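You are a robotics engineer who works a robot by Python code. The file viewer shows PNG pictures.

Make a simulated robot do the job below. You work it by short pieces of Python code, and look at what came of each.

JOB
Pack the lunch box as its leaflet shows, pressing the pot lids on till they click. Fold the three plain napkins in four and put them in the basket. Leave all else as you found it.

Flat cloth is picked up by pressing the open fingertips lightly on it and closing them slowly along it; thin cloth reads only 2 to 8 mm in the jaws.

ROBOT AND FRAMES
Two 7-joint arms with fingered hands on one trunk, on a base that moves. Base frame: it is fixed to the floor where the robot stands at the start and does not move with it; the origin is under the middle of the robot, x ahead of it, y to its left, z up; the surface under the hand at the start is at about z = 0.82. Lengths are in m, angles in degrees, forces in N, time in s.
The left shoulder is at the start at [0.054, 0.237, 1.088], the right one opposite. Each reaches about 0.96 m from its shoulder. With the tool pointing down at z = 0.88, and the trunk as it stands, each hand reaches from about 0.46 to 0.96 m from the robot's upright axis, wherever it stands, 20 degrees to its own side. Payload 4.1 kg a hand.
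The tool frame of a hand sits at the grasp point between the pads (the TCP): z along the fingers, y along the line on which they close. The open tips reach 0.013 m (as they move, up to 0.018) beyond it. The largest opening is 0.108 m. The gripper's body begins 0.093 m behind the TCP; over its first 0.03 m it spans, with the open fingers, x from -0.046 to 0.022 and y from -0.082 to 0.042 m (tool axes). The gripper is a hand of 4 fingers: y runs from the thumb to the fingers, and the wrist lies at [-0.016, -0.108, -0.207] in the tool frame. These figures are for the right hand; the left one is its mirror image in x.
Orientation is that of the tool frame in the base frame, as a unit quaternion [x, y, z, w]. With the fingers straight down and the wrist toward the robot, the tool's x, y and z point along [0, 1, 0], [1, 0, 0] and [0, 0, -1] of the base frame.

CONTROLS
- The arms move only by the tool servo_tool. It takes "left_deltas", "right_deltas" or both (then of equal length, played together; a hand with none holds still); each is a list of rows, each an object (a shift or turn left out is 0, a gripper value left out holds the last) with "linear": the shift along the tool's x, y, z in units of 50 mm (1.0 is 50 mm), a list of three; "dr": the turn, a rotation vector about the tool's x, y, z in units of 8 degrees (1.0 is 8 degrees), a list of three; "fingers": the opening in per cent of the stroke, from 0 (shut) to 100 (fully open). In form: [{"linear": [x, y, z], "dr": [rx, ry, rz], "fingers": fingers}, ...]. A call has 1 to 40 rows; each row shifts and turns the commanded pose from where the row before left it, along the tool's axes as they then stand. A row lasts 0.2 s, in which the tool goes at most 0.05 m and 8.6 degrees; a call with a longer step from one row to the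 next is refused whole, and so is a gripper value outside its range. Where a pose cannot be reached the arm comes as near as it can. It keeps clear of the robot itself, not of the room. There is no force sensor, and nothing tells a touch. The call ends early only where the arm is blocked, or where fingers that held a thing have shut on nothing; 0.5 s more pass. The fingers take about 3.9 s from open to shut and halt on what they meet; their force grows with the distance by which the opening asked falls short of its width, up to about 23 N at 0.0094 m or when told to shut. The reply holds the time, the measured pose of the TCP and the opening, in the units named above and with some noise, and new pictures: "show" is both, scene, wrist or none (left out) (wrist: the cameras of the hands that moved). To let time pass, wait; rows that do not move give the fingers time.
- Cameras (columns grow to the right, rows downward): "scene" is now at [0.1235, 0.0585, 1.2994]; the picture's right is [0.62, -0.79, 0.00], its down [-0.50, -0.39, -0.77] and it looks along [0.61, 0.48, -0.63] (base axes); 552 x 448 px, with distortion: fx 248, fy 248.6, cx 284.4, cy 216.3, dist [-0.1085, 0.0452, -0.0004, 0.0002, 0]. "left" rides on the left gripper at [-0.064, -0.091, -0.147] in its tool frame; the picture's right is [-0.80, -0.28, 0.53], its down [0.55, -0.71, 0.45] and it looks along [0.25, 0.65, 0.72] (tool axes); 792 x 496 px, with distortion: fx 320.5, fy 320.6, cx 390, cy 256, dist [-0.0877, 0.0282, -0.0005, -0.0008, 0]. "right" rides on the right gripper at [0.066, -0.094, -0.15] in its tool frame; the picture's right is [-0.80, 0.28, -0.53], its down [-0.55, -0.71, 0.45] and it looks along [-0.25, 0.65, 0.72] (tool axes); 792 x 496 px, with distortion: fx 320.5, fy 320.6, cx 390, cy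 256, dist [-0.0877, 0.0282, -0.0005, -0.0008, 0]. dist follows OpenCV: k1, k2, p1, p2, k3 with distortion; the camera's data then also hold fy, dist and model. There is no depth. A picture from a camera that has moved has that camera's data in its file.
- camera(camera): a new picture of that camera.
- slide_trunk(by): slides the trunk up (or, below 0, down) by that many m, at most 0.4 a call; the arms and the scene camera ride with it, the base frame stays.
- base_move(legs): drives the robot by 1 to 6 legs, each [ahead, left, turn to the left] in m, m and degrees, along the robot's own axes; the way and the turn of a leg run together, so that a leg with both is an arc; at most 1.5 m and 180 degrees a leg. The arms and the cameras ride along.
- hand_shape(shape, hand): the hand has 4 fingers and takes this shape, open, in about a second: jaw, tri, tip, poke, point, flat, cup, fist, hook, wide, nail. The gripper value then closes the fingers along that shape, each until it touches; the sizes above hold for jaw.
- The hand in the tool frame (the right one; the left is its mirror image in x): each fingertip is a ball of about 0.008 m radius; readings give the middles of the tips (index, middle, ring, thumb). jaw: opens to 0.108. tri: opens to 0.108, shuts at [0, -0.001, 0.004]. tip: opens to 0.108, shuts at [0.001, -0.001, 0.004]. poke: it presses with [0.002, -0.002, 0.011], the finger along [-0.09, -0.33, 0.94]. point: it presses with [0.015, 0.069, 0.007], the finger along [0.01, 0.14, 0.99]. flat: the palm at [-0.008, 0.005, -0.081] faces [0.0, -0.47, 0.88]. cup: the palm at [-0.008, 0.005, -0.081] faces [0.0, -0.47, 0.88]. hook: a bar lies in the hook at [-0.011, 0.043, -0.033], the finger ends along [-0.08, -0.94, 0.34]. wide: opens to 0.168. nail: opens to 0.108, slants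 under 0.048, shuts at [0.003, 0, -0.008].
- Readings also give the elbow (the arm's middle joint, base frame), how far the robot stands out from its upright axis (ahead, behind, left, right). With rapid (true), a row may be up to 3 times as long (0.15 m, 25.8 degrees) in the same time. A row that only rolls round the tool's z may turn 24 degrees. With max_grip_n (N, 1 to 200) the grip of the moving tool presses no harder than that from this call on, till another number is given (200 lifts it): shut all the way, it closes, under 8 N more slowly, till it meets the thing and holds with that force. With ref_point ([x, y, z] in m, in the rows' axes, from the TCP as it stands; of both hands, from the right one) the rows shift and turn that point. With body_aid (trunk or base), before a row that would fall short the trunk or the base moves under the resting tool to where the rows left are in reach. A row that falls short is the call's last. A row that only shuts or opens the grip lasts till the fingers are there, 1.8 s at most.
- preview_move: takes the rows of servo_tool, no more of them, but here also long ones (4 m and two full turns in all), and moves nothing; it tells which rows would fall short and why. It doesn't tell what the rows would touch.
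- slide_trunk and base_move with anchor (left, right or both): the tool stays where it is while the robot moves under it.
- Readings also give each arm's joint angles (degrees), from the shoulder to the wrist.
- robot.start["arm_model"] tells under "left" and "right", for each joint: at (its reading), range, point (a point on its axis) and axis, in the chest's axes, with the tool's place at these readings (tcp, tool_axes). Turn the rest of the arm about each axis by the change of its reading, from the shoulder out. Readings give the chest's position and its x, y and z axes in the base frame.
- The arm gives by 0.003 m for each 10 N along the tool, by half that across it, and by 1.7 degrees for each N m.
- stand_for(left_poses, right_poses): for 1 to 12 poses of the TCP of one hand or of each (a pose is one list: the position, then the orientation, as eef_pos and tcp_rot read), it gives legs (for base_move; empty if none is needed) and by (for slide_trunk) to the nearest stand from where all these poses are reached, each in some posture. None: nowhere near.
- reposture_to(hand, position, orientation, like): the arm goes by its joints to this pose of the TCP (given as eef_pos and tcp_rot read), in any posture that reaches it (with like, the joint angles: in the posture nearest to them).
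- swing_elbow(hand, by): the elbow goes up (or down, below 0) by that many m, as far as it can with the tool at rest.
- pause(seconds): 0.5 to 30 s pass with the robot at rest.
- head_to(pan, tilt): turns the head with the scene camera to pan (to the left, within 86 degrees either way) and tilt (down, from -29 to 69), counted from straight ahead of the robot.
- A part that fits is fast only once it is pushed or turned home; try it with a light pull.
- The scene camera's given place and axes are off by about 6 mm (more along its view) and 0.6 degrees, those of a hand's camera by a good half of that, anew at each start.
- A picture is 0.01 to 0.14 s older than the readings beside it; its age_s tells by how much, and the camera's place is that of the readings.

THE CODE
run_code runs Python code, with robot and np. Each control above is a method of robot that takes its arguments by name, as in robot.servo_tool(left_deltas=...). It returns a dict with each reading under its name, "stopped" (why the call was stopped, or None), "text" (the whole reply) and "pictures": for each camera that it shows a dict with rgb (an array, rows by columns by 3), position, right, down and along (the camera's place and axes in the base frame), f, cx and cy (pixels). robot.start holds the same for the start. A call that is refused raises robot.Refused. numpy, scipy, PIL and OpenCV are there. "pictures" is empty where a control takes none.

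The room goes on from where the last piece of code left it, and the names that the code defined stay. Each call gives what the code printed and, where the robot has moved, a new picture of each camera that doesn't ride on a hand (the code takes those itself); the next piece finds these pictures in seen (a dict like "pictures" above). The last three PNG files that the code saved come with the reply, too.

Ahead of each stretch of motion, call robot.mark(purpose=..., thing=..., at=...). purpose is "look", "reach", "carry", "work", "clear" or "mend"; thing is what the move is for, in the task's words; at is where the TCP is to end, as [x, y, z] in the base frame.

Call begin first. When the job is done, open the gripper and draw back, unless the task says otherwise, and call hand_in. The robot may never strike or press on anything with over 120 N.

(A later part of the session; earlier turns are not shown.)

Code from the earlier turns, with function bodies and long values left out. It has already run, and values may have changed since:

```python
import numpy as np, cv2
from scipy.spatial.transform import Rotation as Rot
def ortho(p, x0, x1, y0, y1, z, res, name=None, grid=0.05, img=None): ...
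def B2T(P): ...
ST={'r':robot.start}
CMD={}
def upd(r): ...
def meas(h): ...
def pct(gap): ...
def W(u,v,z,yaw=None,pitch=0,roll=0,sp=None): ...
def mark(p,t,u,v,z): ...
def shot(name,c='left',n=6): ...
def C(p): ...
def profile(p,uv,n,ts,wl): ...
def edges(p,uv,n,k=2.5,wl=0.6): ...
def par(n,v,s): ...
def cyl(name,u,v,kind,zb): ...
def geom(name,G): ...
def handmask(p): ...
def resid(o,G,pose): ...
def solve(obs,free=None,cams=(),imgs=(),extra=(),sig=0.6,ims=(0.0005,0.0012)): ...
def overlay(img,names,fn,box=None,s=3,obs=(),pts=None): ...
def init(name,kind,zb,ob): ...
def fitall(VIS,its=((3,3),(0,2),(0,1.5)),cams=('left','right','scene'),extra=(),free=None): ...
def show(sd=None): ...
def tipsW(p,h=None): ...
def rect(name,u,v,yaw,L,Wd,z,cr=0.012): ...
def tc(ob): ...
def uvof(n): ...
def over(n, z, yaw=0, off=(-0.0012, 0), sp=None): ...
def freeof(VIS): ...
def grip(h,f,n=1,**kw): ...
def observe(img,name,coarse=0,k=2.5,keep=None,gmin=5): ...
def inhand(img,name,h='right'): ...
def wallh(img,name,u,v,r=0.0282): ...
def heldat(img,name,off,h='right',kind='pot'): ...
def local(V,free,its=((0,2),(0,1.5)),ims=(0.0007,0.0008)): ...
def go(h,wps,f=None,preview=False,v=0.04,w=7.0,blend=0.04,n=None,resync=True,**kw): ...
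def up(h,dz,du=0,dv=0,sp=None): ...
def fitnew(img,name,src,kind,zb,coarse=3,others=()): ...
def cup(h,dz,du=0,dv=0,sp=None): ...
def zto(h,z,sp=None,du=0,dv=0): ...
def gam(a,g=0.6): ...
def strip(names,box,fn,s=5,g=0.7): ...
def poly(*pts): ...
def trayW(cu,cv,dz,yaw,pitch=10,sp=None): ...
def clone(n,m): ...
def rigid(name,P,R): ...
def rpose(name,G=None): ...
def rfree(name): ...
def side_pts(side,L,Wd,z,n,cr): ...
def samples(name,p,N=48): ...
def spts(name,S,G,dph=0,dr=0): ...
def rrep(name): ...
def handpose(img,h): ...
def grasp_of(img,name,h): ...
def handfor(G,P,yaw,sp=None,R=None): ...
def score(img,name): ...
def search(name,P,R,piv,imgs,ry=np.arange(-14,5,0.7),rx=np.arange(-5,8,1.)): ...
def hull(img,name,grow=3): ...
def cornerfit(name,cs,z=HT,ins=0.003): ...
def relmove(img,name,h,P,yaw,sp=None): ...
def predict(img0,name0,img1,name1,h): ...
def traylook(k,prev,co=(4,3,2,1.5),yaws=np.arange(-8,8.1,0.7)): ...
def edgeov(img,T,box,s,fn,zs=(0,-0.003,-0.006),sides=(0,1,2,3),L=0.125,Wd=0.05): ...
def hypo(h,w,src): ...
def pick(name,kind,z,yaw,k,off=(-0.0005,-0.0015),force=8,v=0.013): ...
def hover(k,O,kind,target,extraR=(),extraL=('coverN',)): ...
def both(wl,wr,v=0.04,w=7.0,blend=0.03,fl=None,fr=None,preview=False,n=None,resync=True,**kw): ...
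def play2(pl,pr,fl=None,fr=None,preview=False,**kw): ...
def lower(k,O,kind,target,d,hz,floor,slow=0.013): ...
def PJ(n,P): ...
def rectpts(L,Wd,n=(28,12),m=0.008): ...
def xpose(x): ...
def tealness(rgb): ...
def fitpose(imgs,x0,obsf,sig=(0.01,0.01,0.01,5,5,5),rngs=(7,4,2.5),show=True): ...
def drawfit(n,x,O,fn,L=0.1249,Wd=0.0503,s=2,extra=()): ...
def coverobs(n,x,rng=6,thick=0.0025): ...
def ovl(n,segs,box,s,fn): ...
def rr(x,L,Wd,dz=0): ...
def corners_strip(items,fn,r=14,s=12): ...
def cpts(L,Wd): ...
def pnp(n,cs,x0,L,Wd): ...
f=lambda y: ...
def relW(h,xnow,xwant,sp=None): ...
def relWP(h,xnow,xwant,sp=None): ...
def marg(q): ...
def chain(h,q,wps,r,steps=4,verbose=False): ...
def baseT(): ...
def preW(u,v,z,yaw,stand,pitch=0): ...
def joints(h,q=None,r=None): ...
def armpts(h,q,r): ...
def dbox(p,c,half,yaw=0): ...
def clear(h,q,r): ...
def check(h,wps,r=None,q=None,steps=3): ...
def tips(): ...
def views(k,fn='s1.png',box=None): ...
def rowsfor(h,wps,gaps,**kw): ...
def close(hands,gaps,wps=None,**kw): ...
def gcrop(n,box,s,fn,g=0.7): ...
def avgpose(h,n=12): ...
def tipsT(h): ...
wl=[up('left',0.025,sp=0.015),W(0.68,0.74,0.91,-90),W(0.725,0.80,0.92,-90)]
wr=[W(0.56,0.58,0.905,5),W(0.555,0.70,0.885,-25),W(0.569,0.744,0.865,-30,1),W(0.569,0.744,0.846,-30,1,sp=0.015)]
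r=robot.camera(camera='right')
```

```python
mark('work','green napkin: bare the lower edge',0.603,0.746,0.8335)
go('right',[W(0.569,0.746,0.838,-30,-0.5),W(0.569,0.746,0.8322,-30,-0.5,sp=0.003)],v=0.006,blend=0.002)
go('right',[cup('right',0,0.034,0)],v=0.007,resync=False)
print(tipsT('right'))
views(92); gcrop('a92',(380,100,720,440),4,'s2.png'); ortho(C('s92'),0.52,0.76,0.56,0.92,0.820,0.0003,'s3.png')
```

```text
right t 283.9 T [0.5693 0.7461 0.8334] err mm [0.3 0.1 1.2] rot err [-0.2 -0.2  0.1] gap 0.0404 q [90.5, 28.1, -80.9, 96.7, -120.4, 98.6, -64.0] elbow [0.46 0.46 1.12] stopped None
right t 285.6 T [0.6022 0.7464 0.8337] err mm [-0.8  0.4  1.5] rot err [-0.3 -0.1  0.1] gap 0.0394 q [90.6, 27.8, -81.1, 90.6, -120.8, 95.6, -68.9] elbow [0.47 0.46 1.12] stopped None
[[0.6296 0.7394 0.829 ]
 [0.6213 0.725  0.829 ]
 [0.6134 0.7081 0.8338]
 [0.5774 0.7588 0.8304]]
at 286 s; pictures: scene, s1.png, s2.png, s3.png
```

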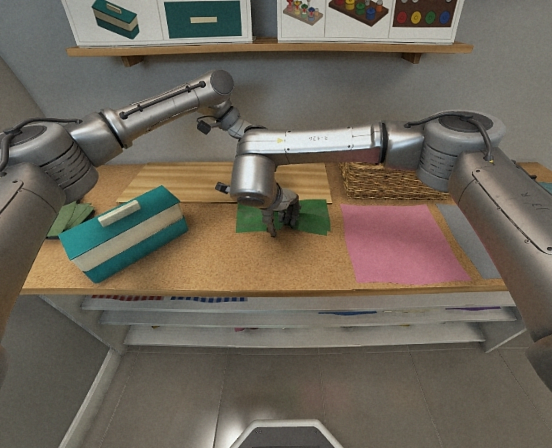

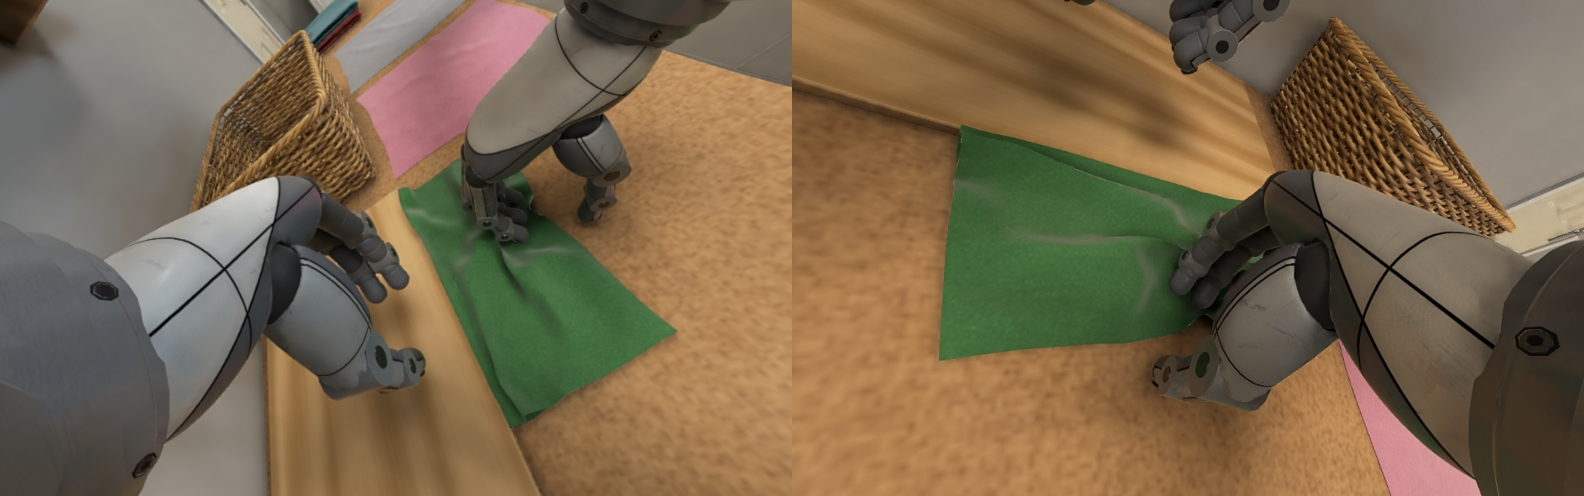

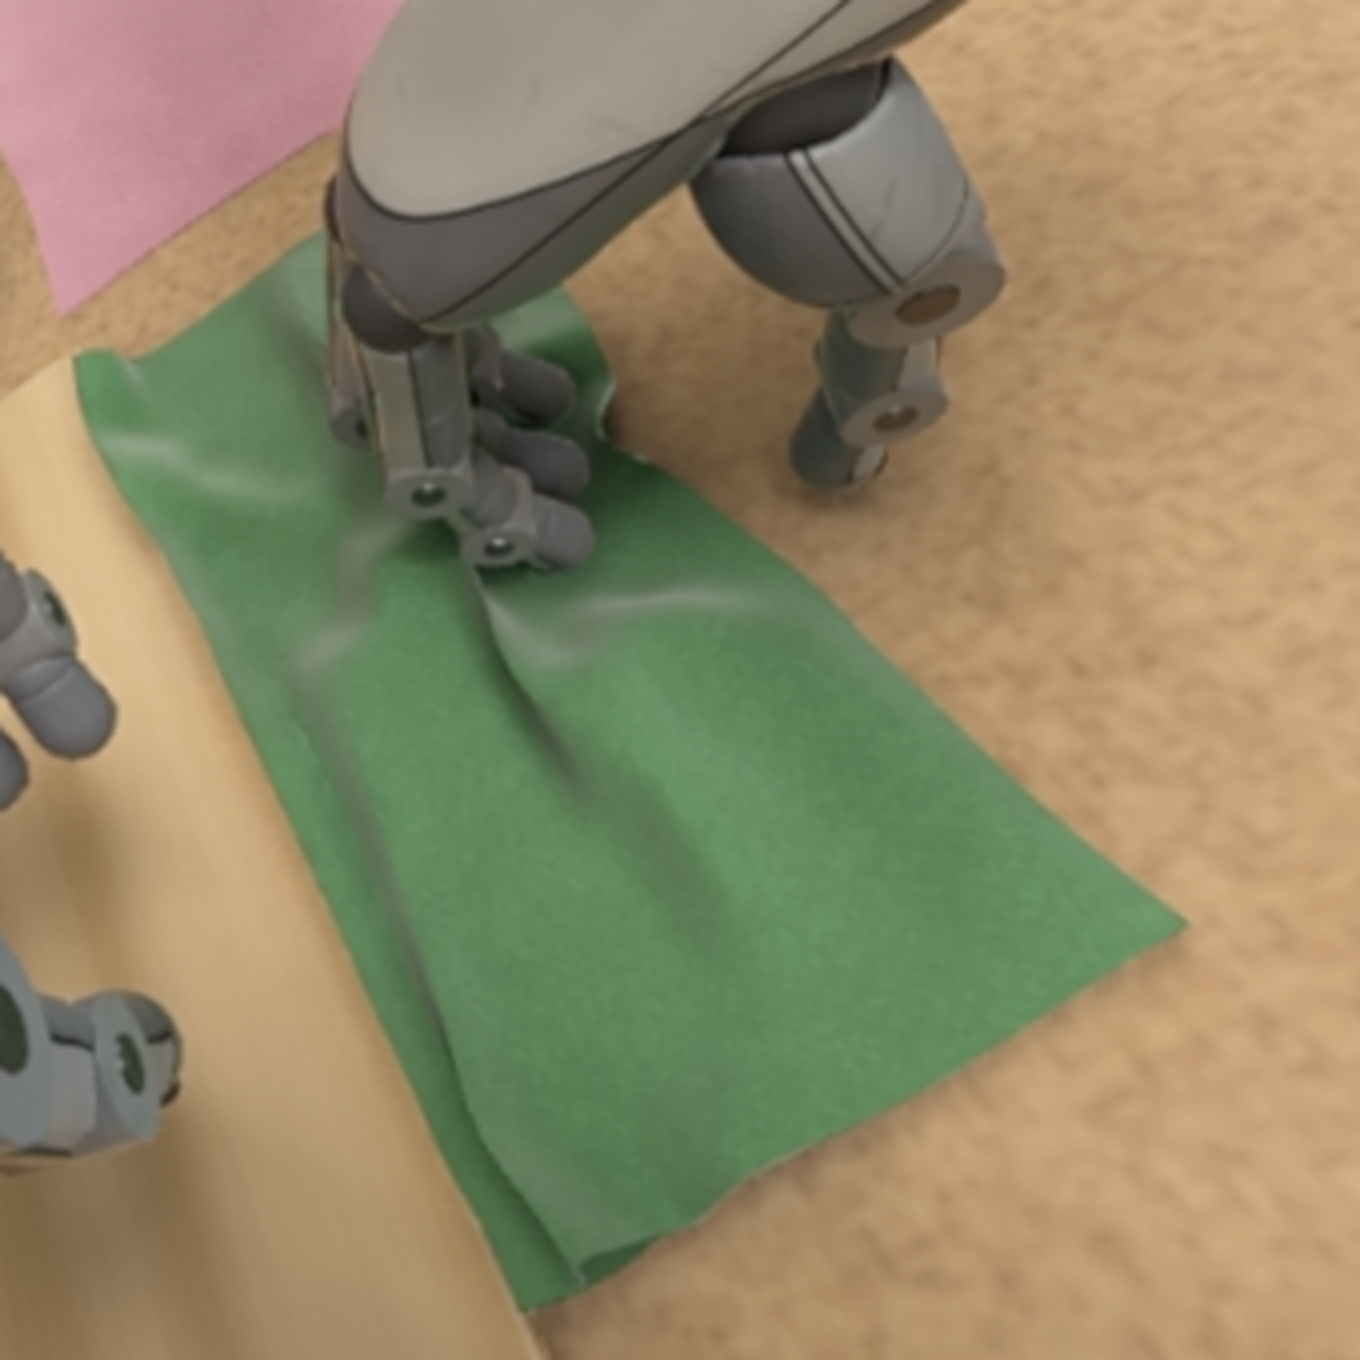

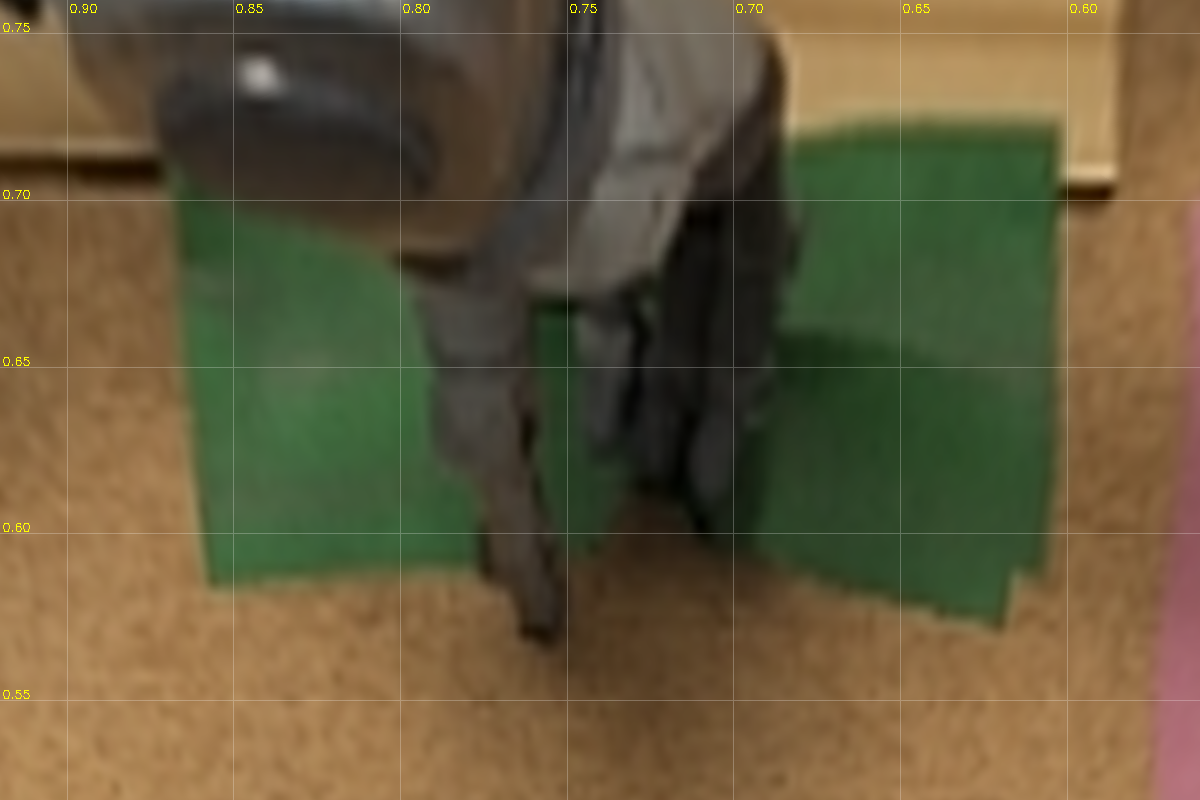

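```python
shot('a92','left',12); shot('b92','right',12); shot('s92','scene',12)
gcrop('a92',(490,160,620,270),10,'s1.png',0.55); gcrop('b92',(330,250,450,370),10,'s2.png',0.5); gcrop('s92',(255,205,335,245),16,'s3.png',0.5)
```

```text
at 286 s; pictures: s1.png, s2.png, s3.png
```

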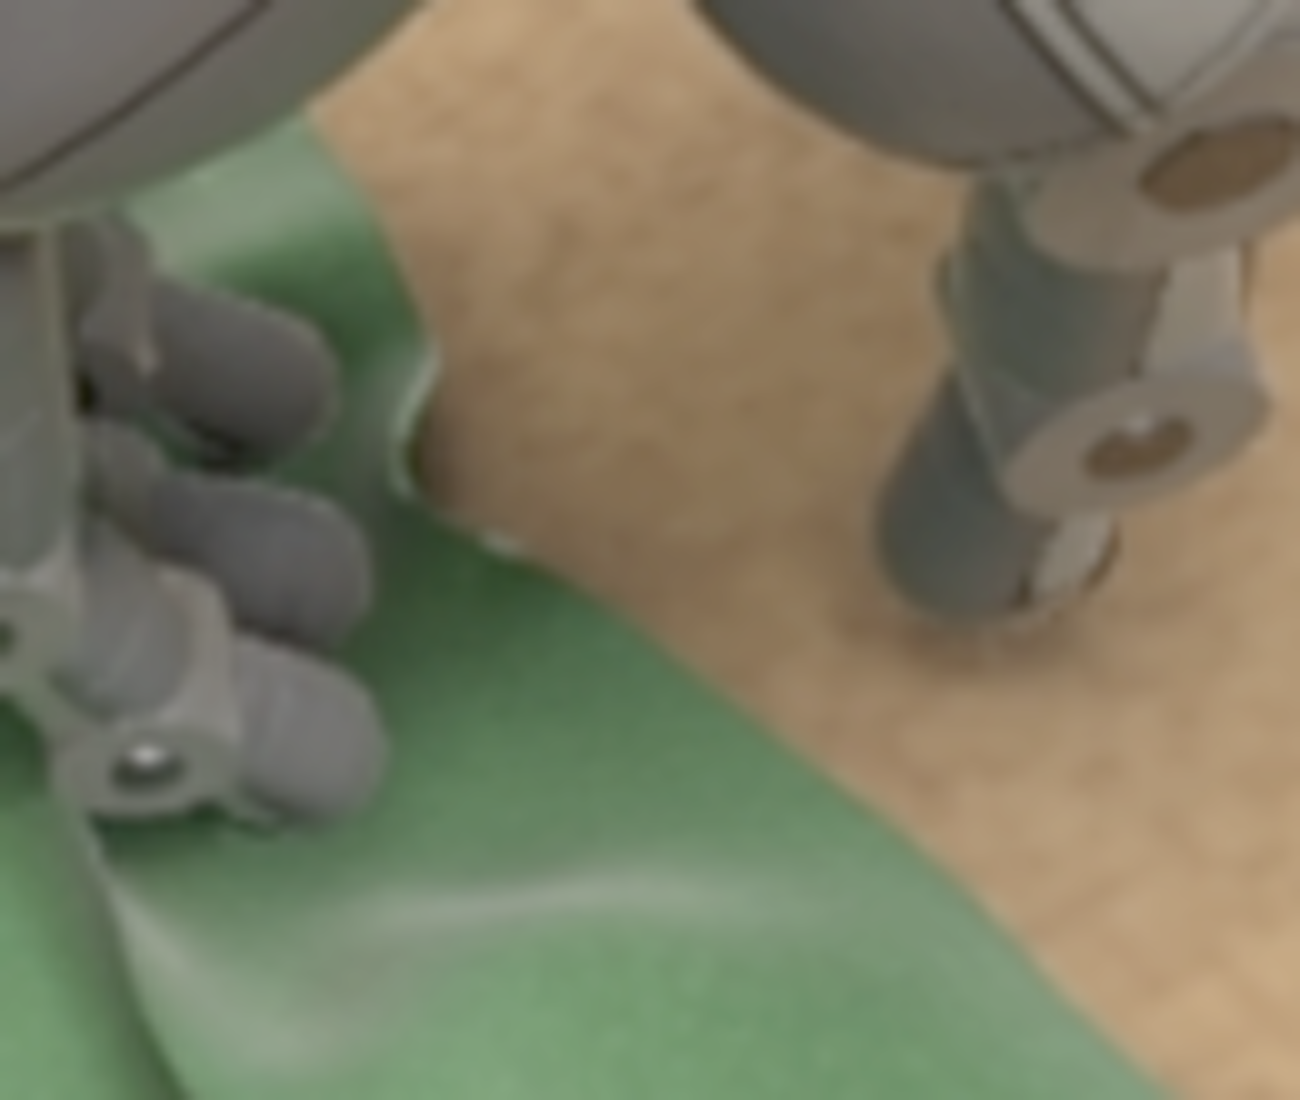

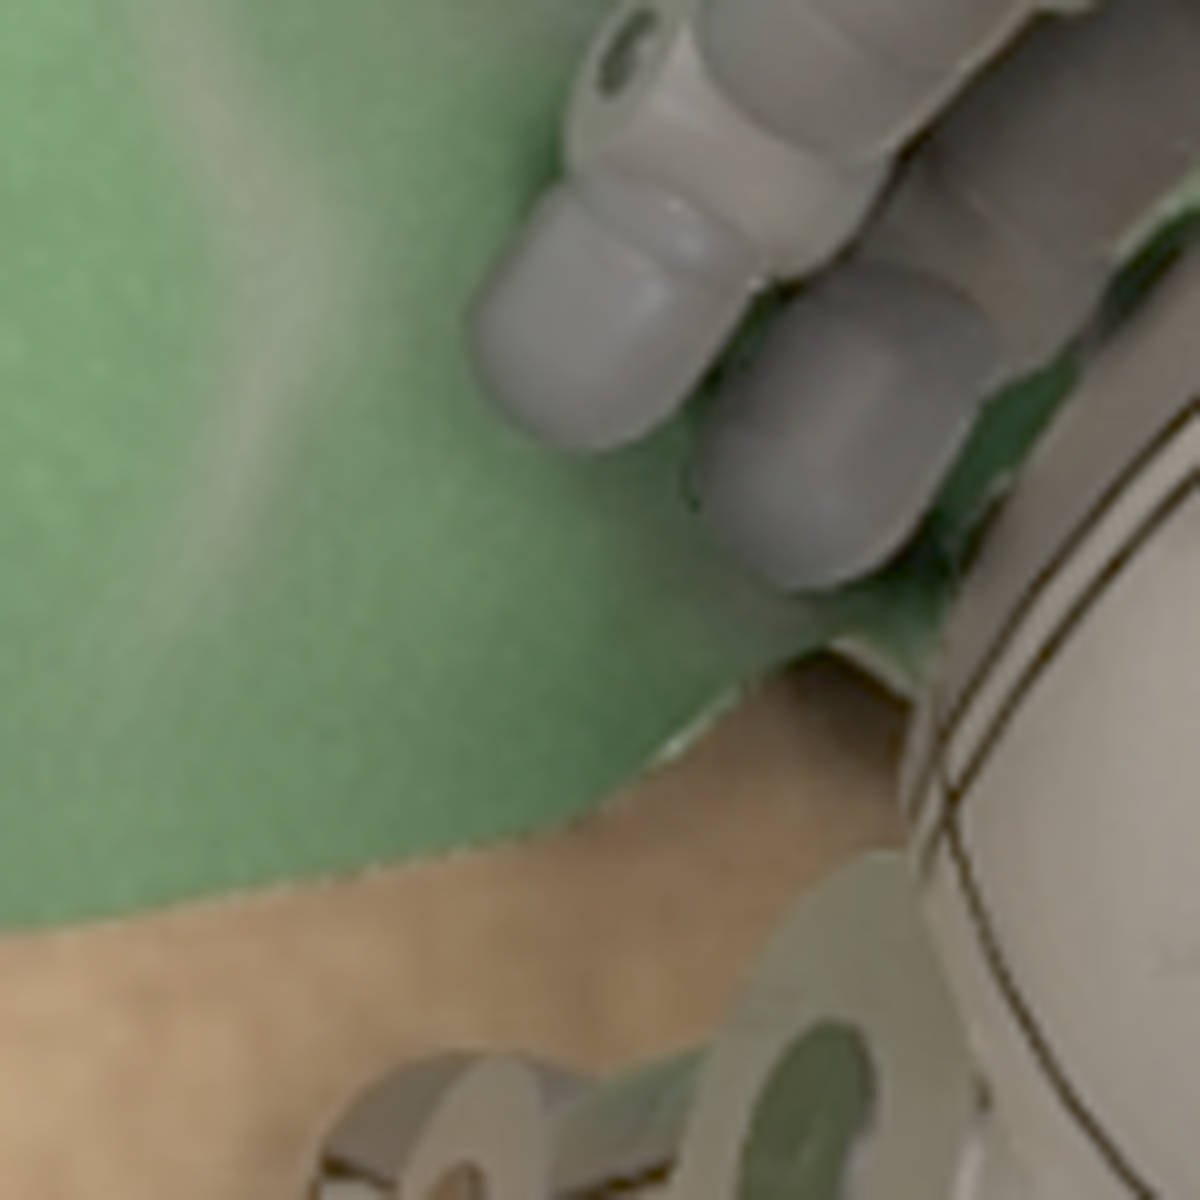

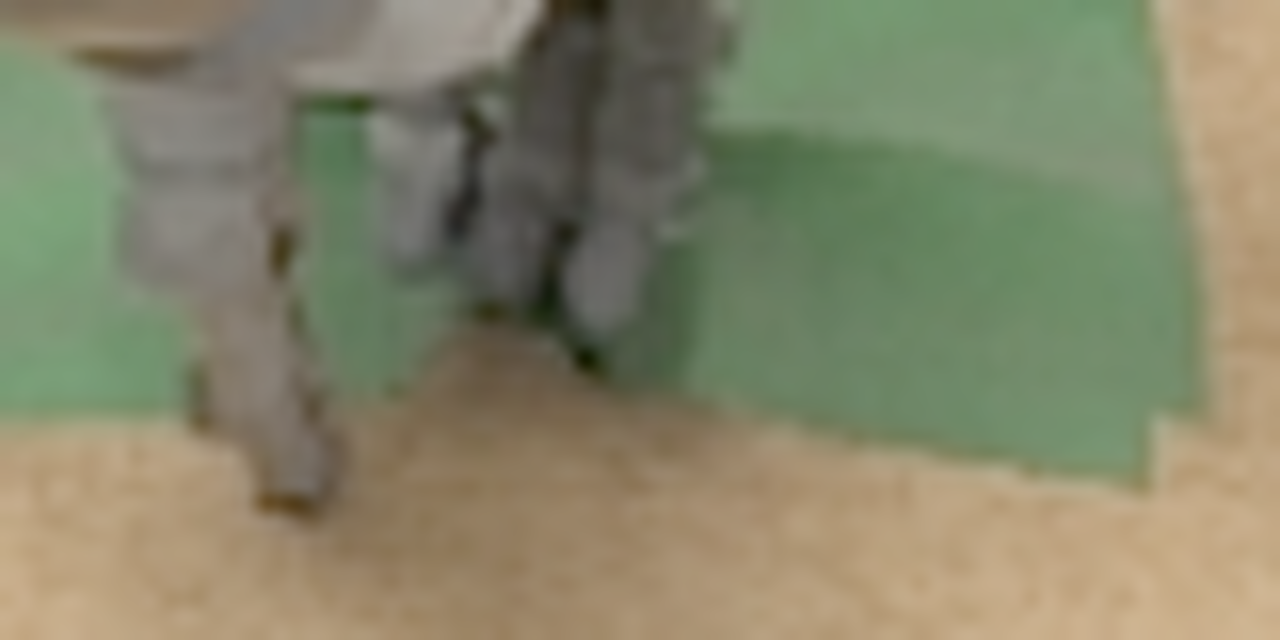

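```python
mark('mend','green napkin',0.603,0.746,0.85)
go('right',[cup('right',0.02,0.0,0)],v=0.008,resync=False)
views(93); gcrop('a93',(380,100,720,440),4,'s2.png'); ortho(C('s93'),0.52,0.76,0.56,0.92,0.820,0.0003,'s3.png')
```

```text
right t 286.7 T [0.6035 0.7457 0.8514] err mm [ 0.5 -0.3 -0.8] rot err [-0.2 -0.1  0. ] gap 0.0403 q [91.9, 28.7, -80.2, 90.9, -119.3, 96.3, -69.8] elbow [0.46 0.46 1.14] stopped None
at 287 s; pictures: scene, s1.png, s2.png, s3.png
```

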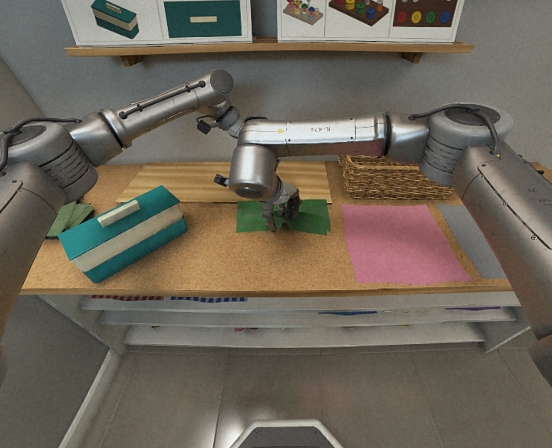

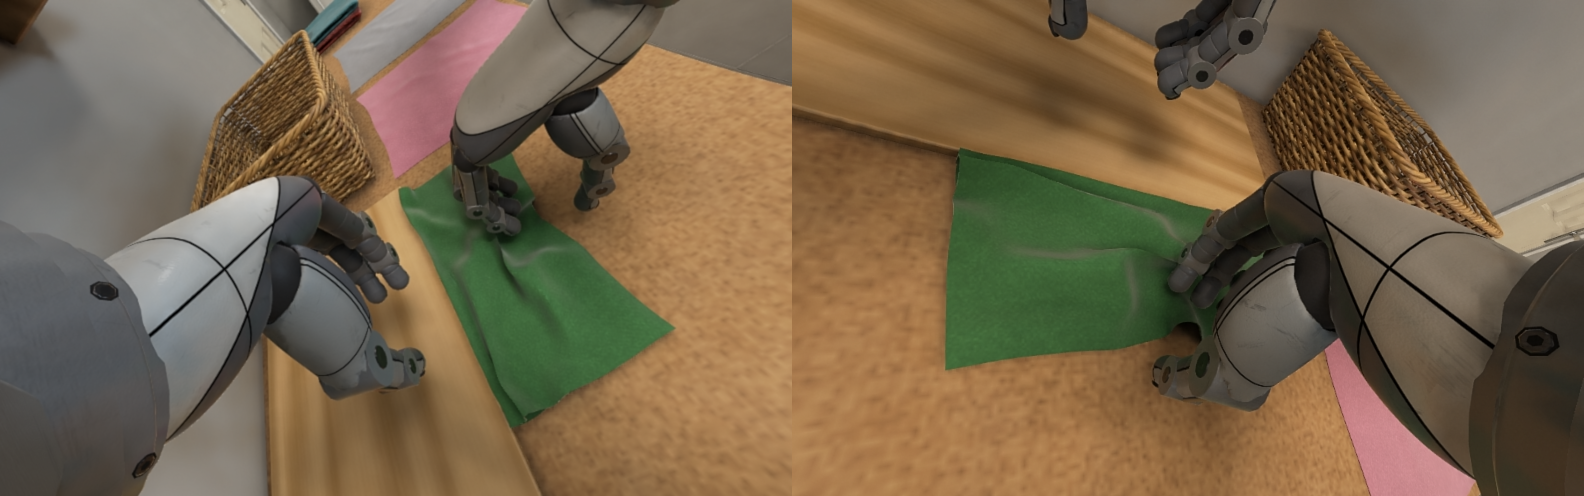

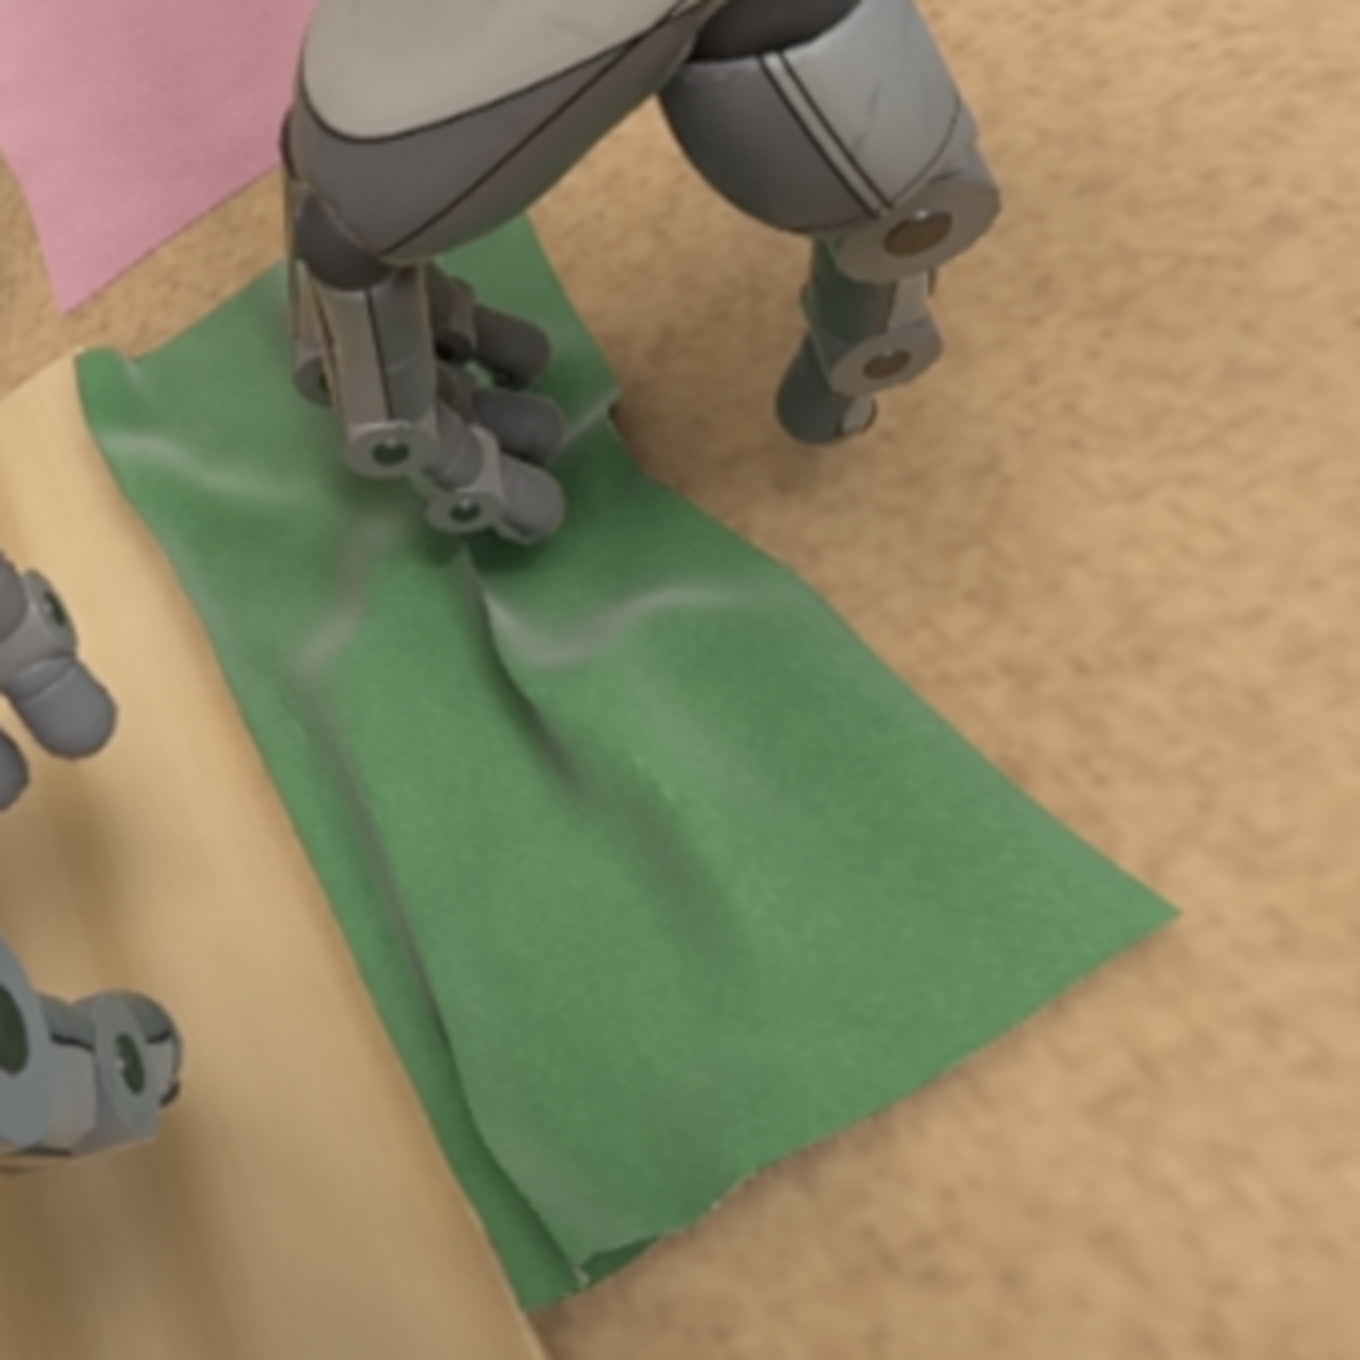

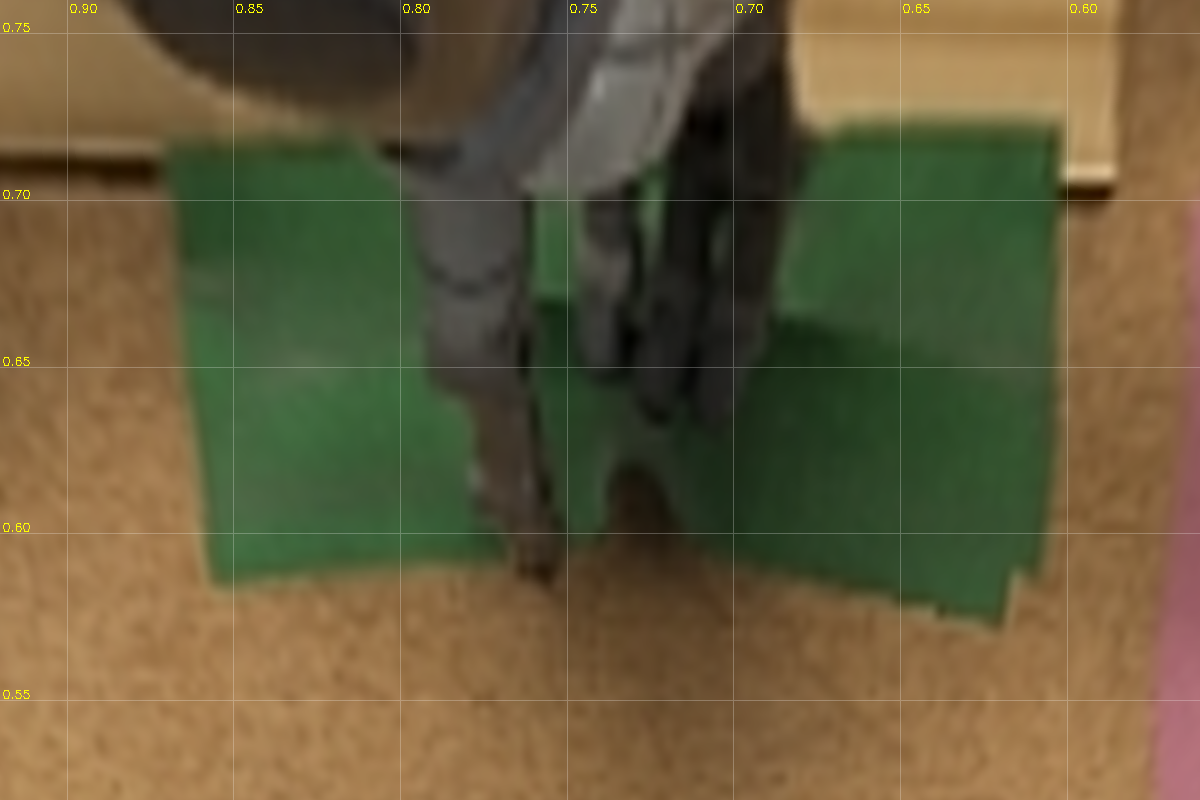

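```python
mark('reach','green napkin',0.689,0.7365,0.85)
r=robot.hand_shape(shape='tip',hand='left'); upd(r)
wl=[W(0.70,0.75,0.89,-90,1),W(0.689,0.7365,0.87,-90,1),W(0.689,0.7365,0.852,-90,1,sp=0.008)]
wr=[W(0.562,0.746,0.868,-30,0)]
both(wl,wr,fl=pct(0.04),v=0.012,blend=0.01)
print(tipsT('left'))
views(94); gcrop('b94',(150,60,480,380),4,'s2.png'); gcrop('a94',(280,170,620,496),4,'s3.png')
```

```text
left t 290.2 T [0.6886 0.7365 0.8517] err mm [-0.4  0.  -0.3] rot err [ 0.1 -0.1  0.1] gap 0.041 q [80.9, 37.4, -69.9, 80.5, 109.5, -58.7, -37.9] elbow [0.45 1.08 1.08] stopped None
right t 290.2 T [0.5622 0.7459 0.8679] err mm [ 0.2 -0.1 -0.1] rot err [ 0.2 -0.   0.1] gap 0.0403 q [93.6, 29.5, -79.3, 98.6, -117.2, 100.6, -63.9] elbow [0.46 0.46 1.15] stopped None
[[0.6888 0.7095 0.8481]
 [0.6977 0.7415 0.9017]
 [0.7159 0.7442 0.9113]
 [0.6906 0.7647 0.8481]]
at 290 s; pictures: scene, s1.png, s2.png, s3.png
```

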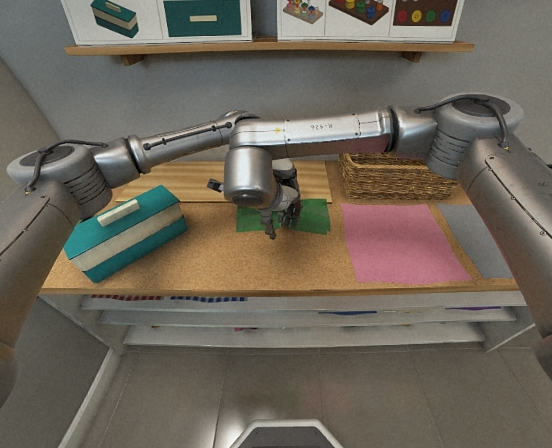

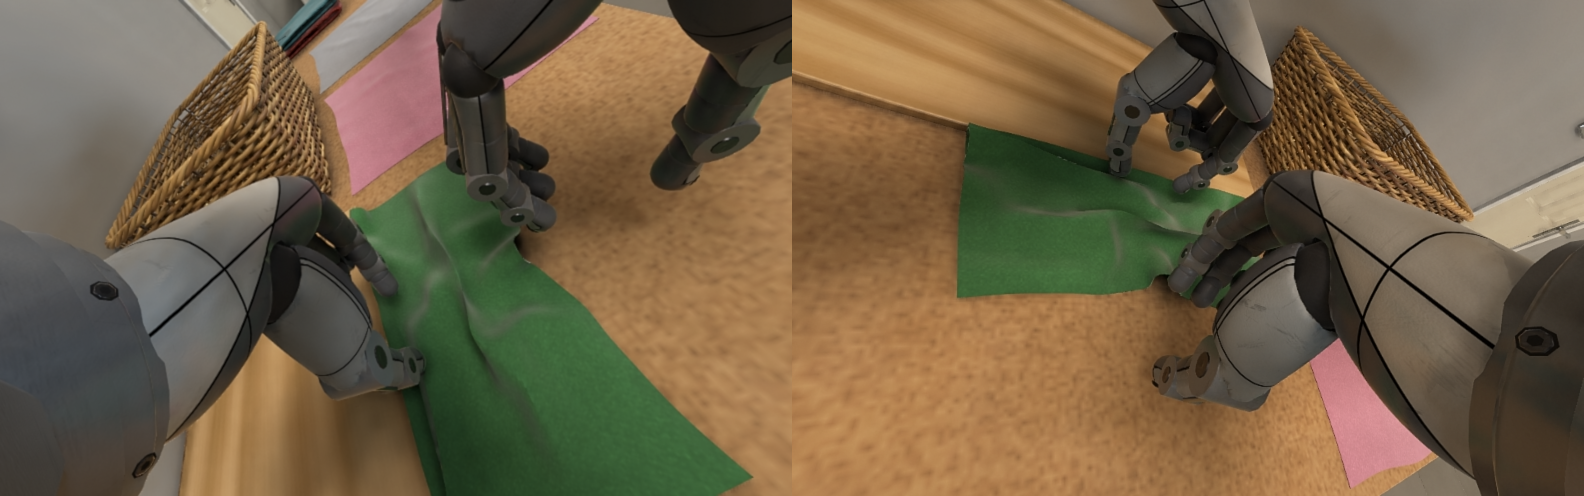

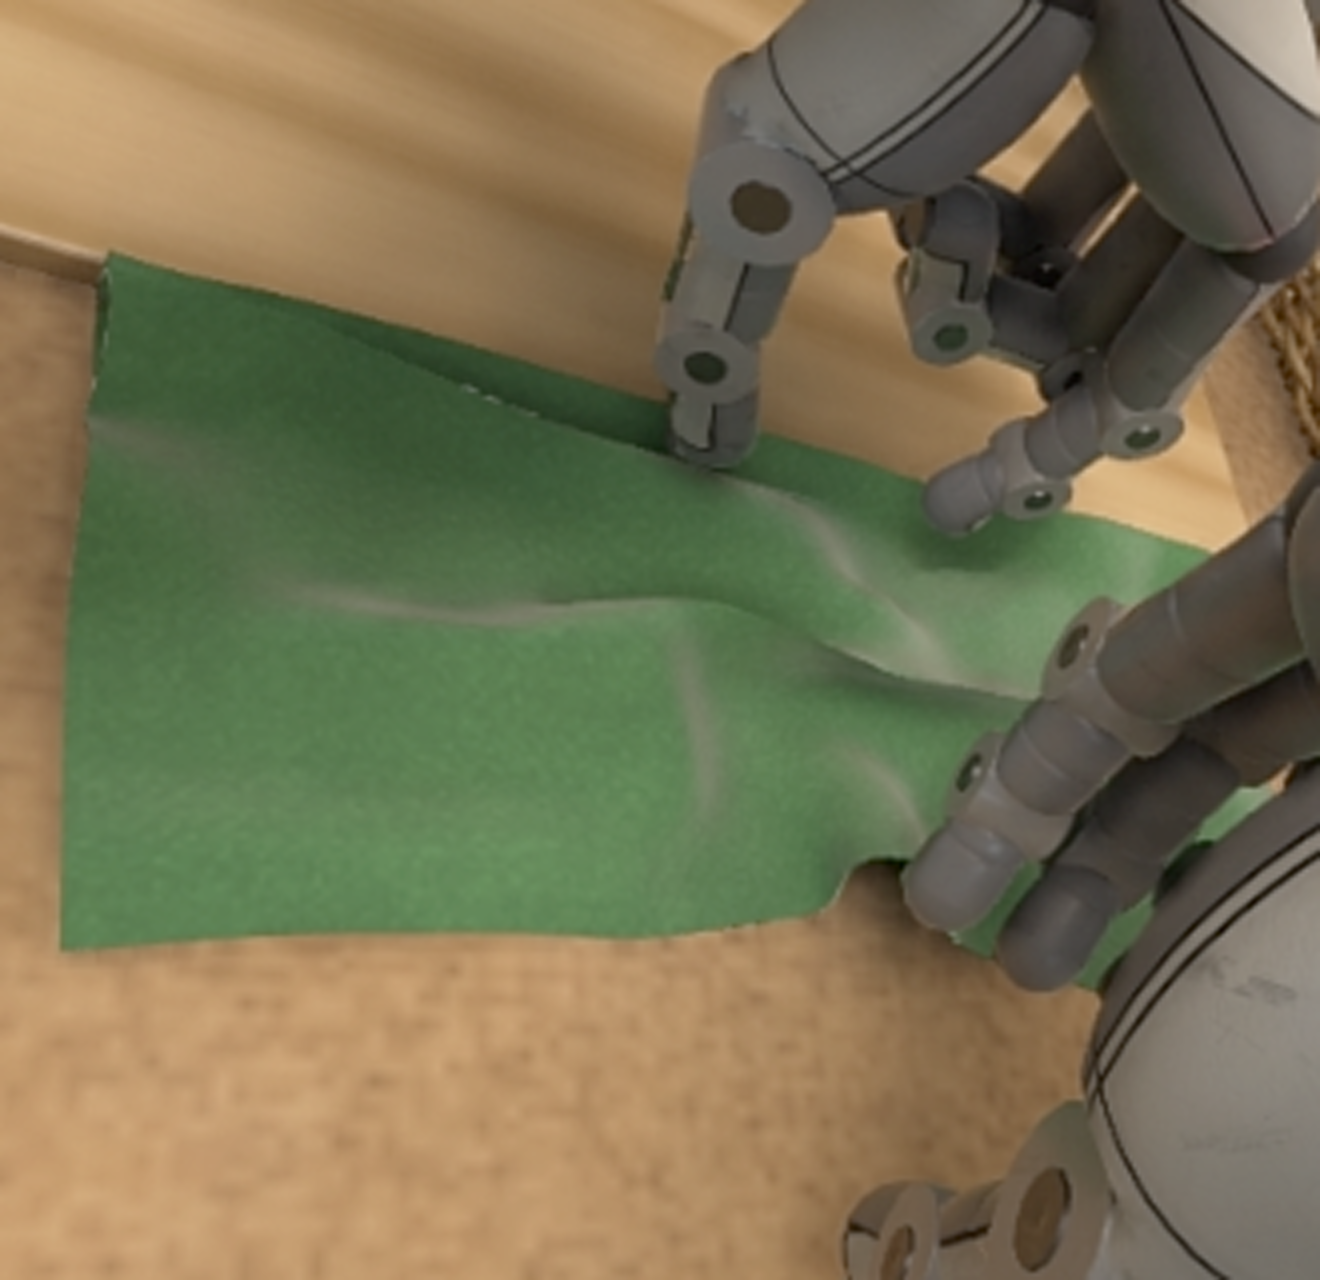

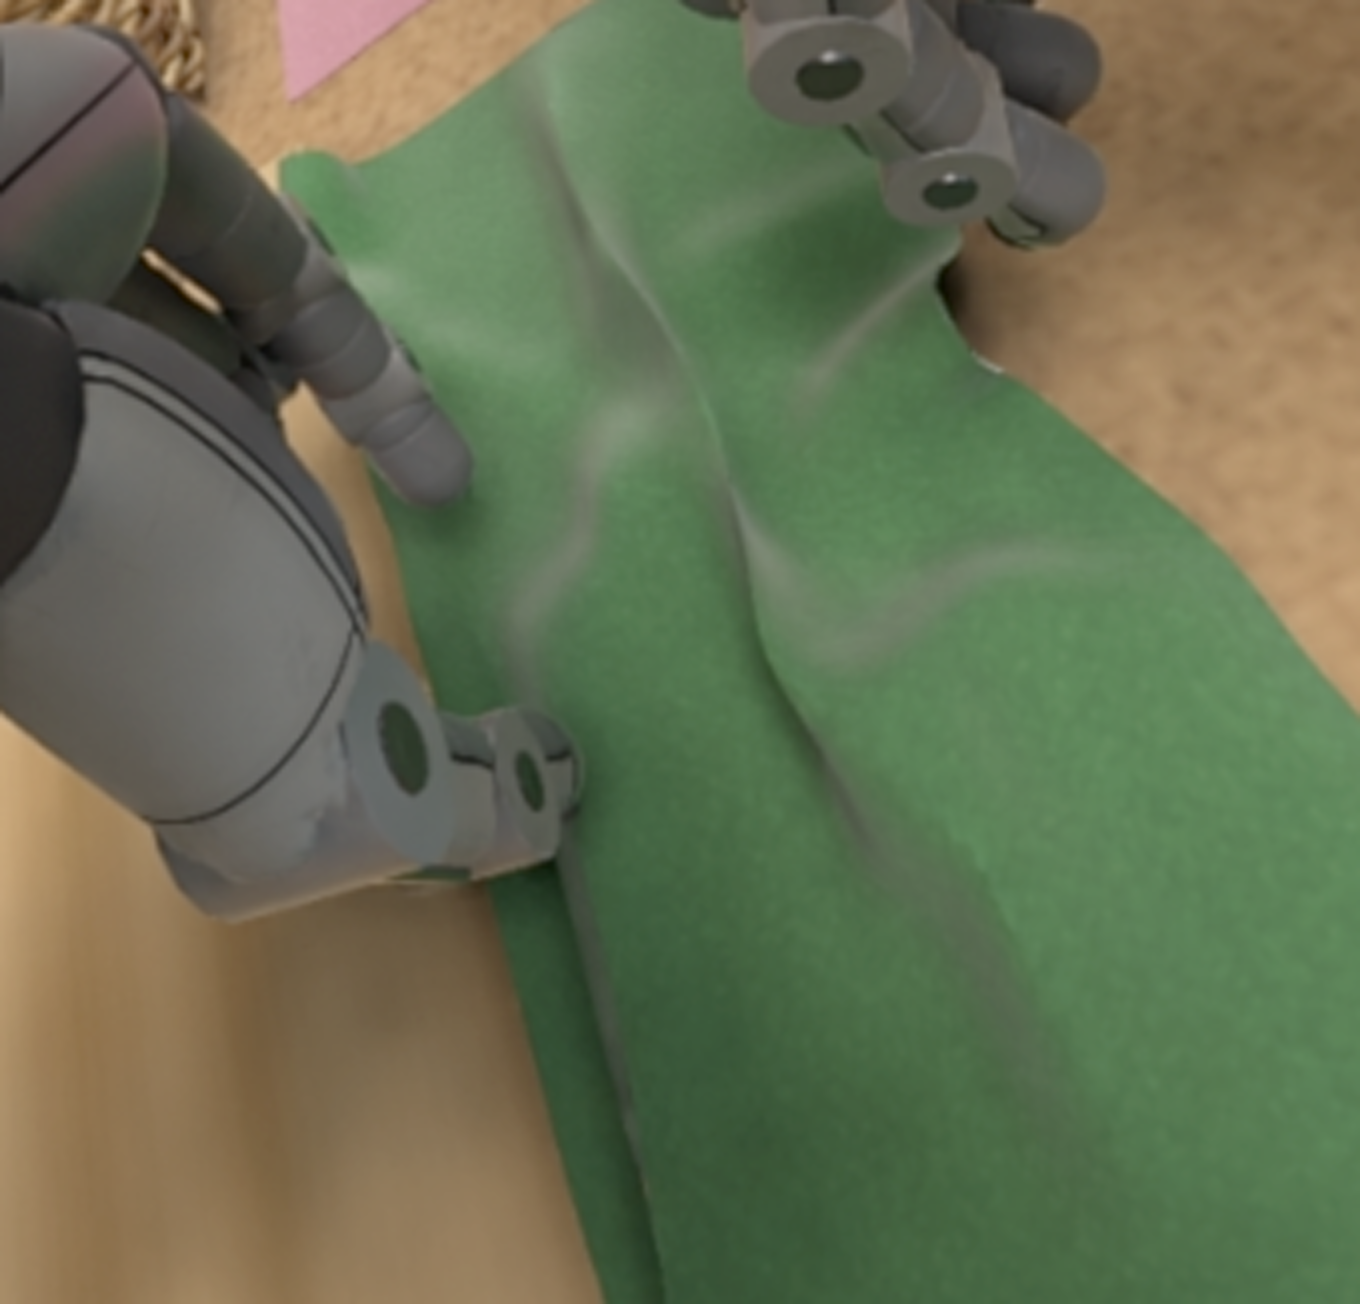

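```python
mark('work','green napkin: pinch the back of the second fold line',0.689,0.7365,0.834)
go('left',[W(0.6885,0.7365,0.839,-90,1.0),W(0.6885,0.7365,0.831,-90,1.0,sp=0.003)],v=0.007,blend=0.002)
close(['left'],[0.036,0.032,0.028,0.024,0.02,0.016],{'left':[W(0.6885,0.7365,0.831,-90,1.8)]})
views(95); print(tipsT('left'))
close(['left'],[0.012,0.007,0.0,0.0,0.0],{'left':[W(0.6885,0.7365,0.8312,-90,2.5)]})
print(tipsT('left'))
views(96); strip(['b95','b96'],(250,100,480,300),'s2.png',3); strip(['a95','a96'],(320,200,560,440),'s3.png',3)
```

```text
left t 292.0 T [0.6888 0.737  0.8342] err mm [0.3 0.5 3.2] rot err [ 0.4  0.2 -0.1] gap 0.0399 q [79.6, 36.3, -70.0, 79.1, 108.8, -58.6, -39.1] elbow [0.45 1.08 1.07] stopped None
left t 293.7 T [0.6882 0.7363 0.8321] err mm [-0.3 -0.2  1.1] rot err [ 0.3  0.4 -0.2] gap 0.0159 q [79.0, 36.4, -69.6, 79.3, 109.2, -58.3, -39.6] elbow [0.45 1.08 1.07] stopped None
[[0.6864 0.728  0.8301]
 [0.697  0.7405 0.8947]
 [0.7156 0.743  0.9017]
 [0.6878 0.7442 0.8308]]
left t 295.3 T [0.6886 0.7367 0.833 ] err mm [0.1 0.2 1.8] rot err [-0.  -0.  -0.4] gap 0.0078 q [78.5, 36.8, -69.0, 79.7, 109.3, -57.7, -40.2] elbow [0.45 1.08 1.07] stopped None
[[0.6869 0.7274 0.8305]
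 [0.697  0.7421 0.8955]
 [0.7157 0.7444 0.9039]
 [0.6869 0.7422 0.8314]]
at 295 s; pictures: scene, s1.png, s2.png, s3.png
```

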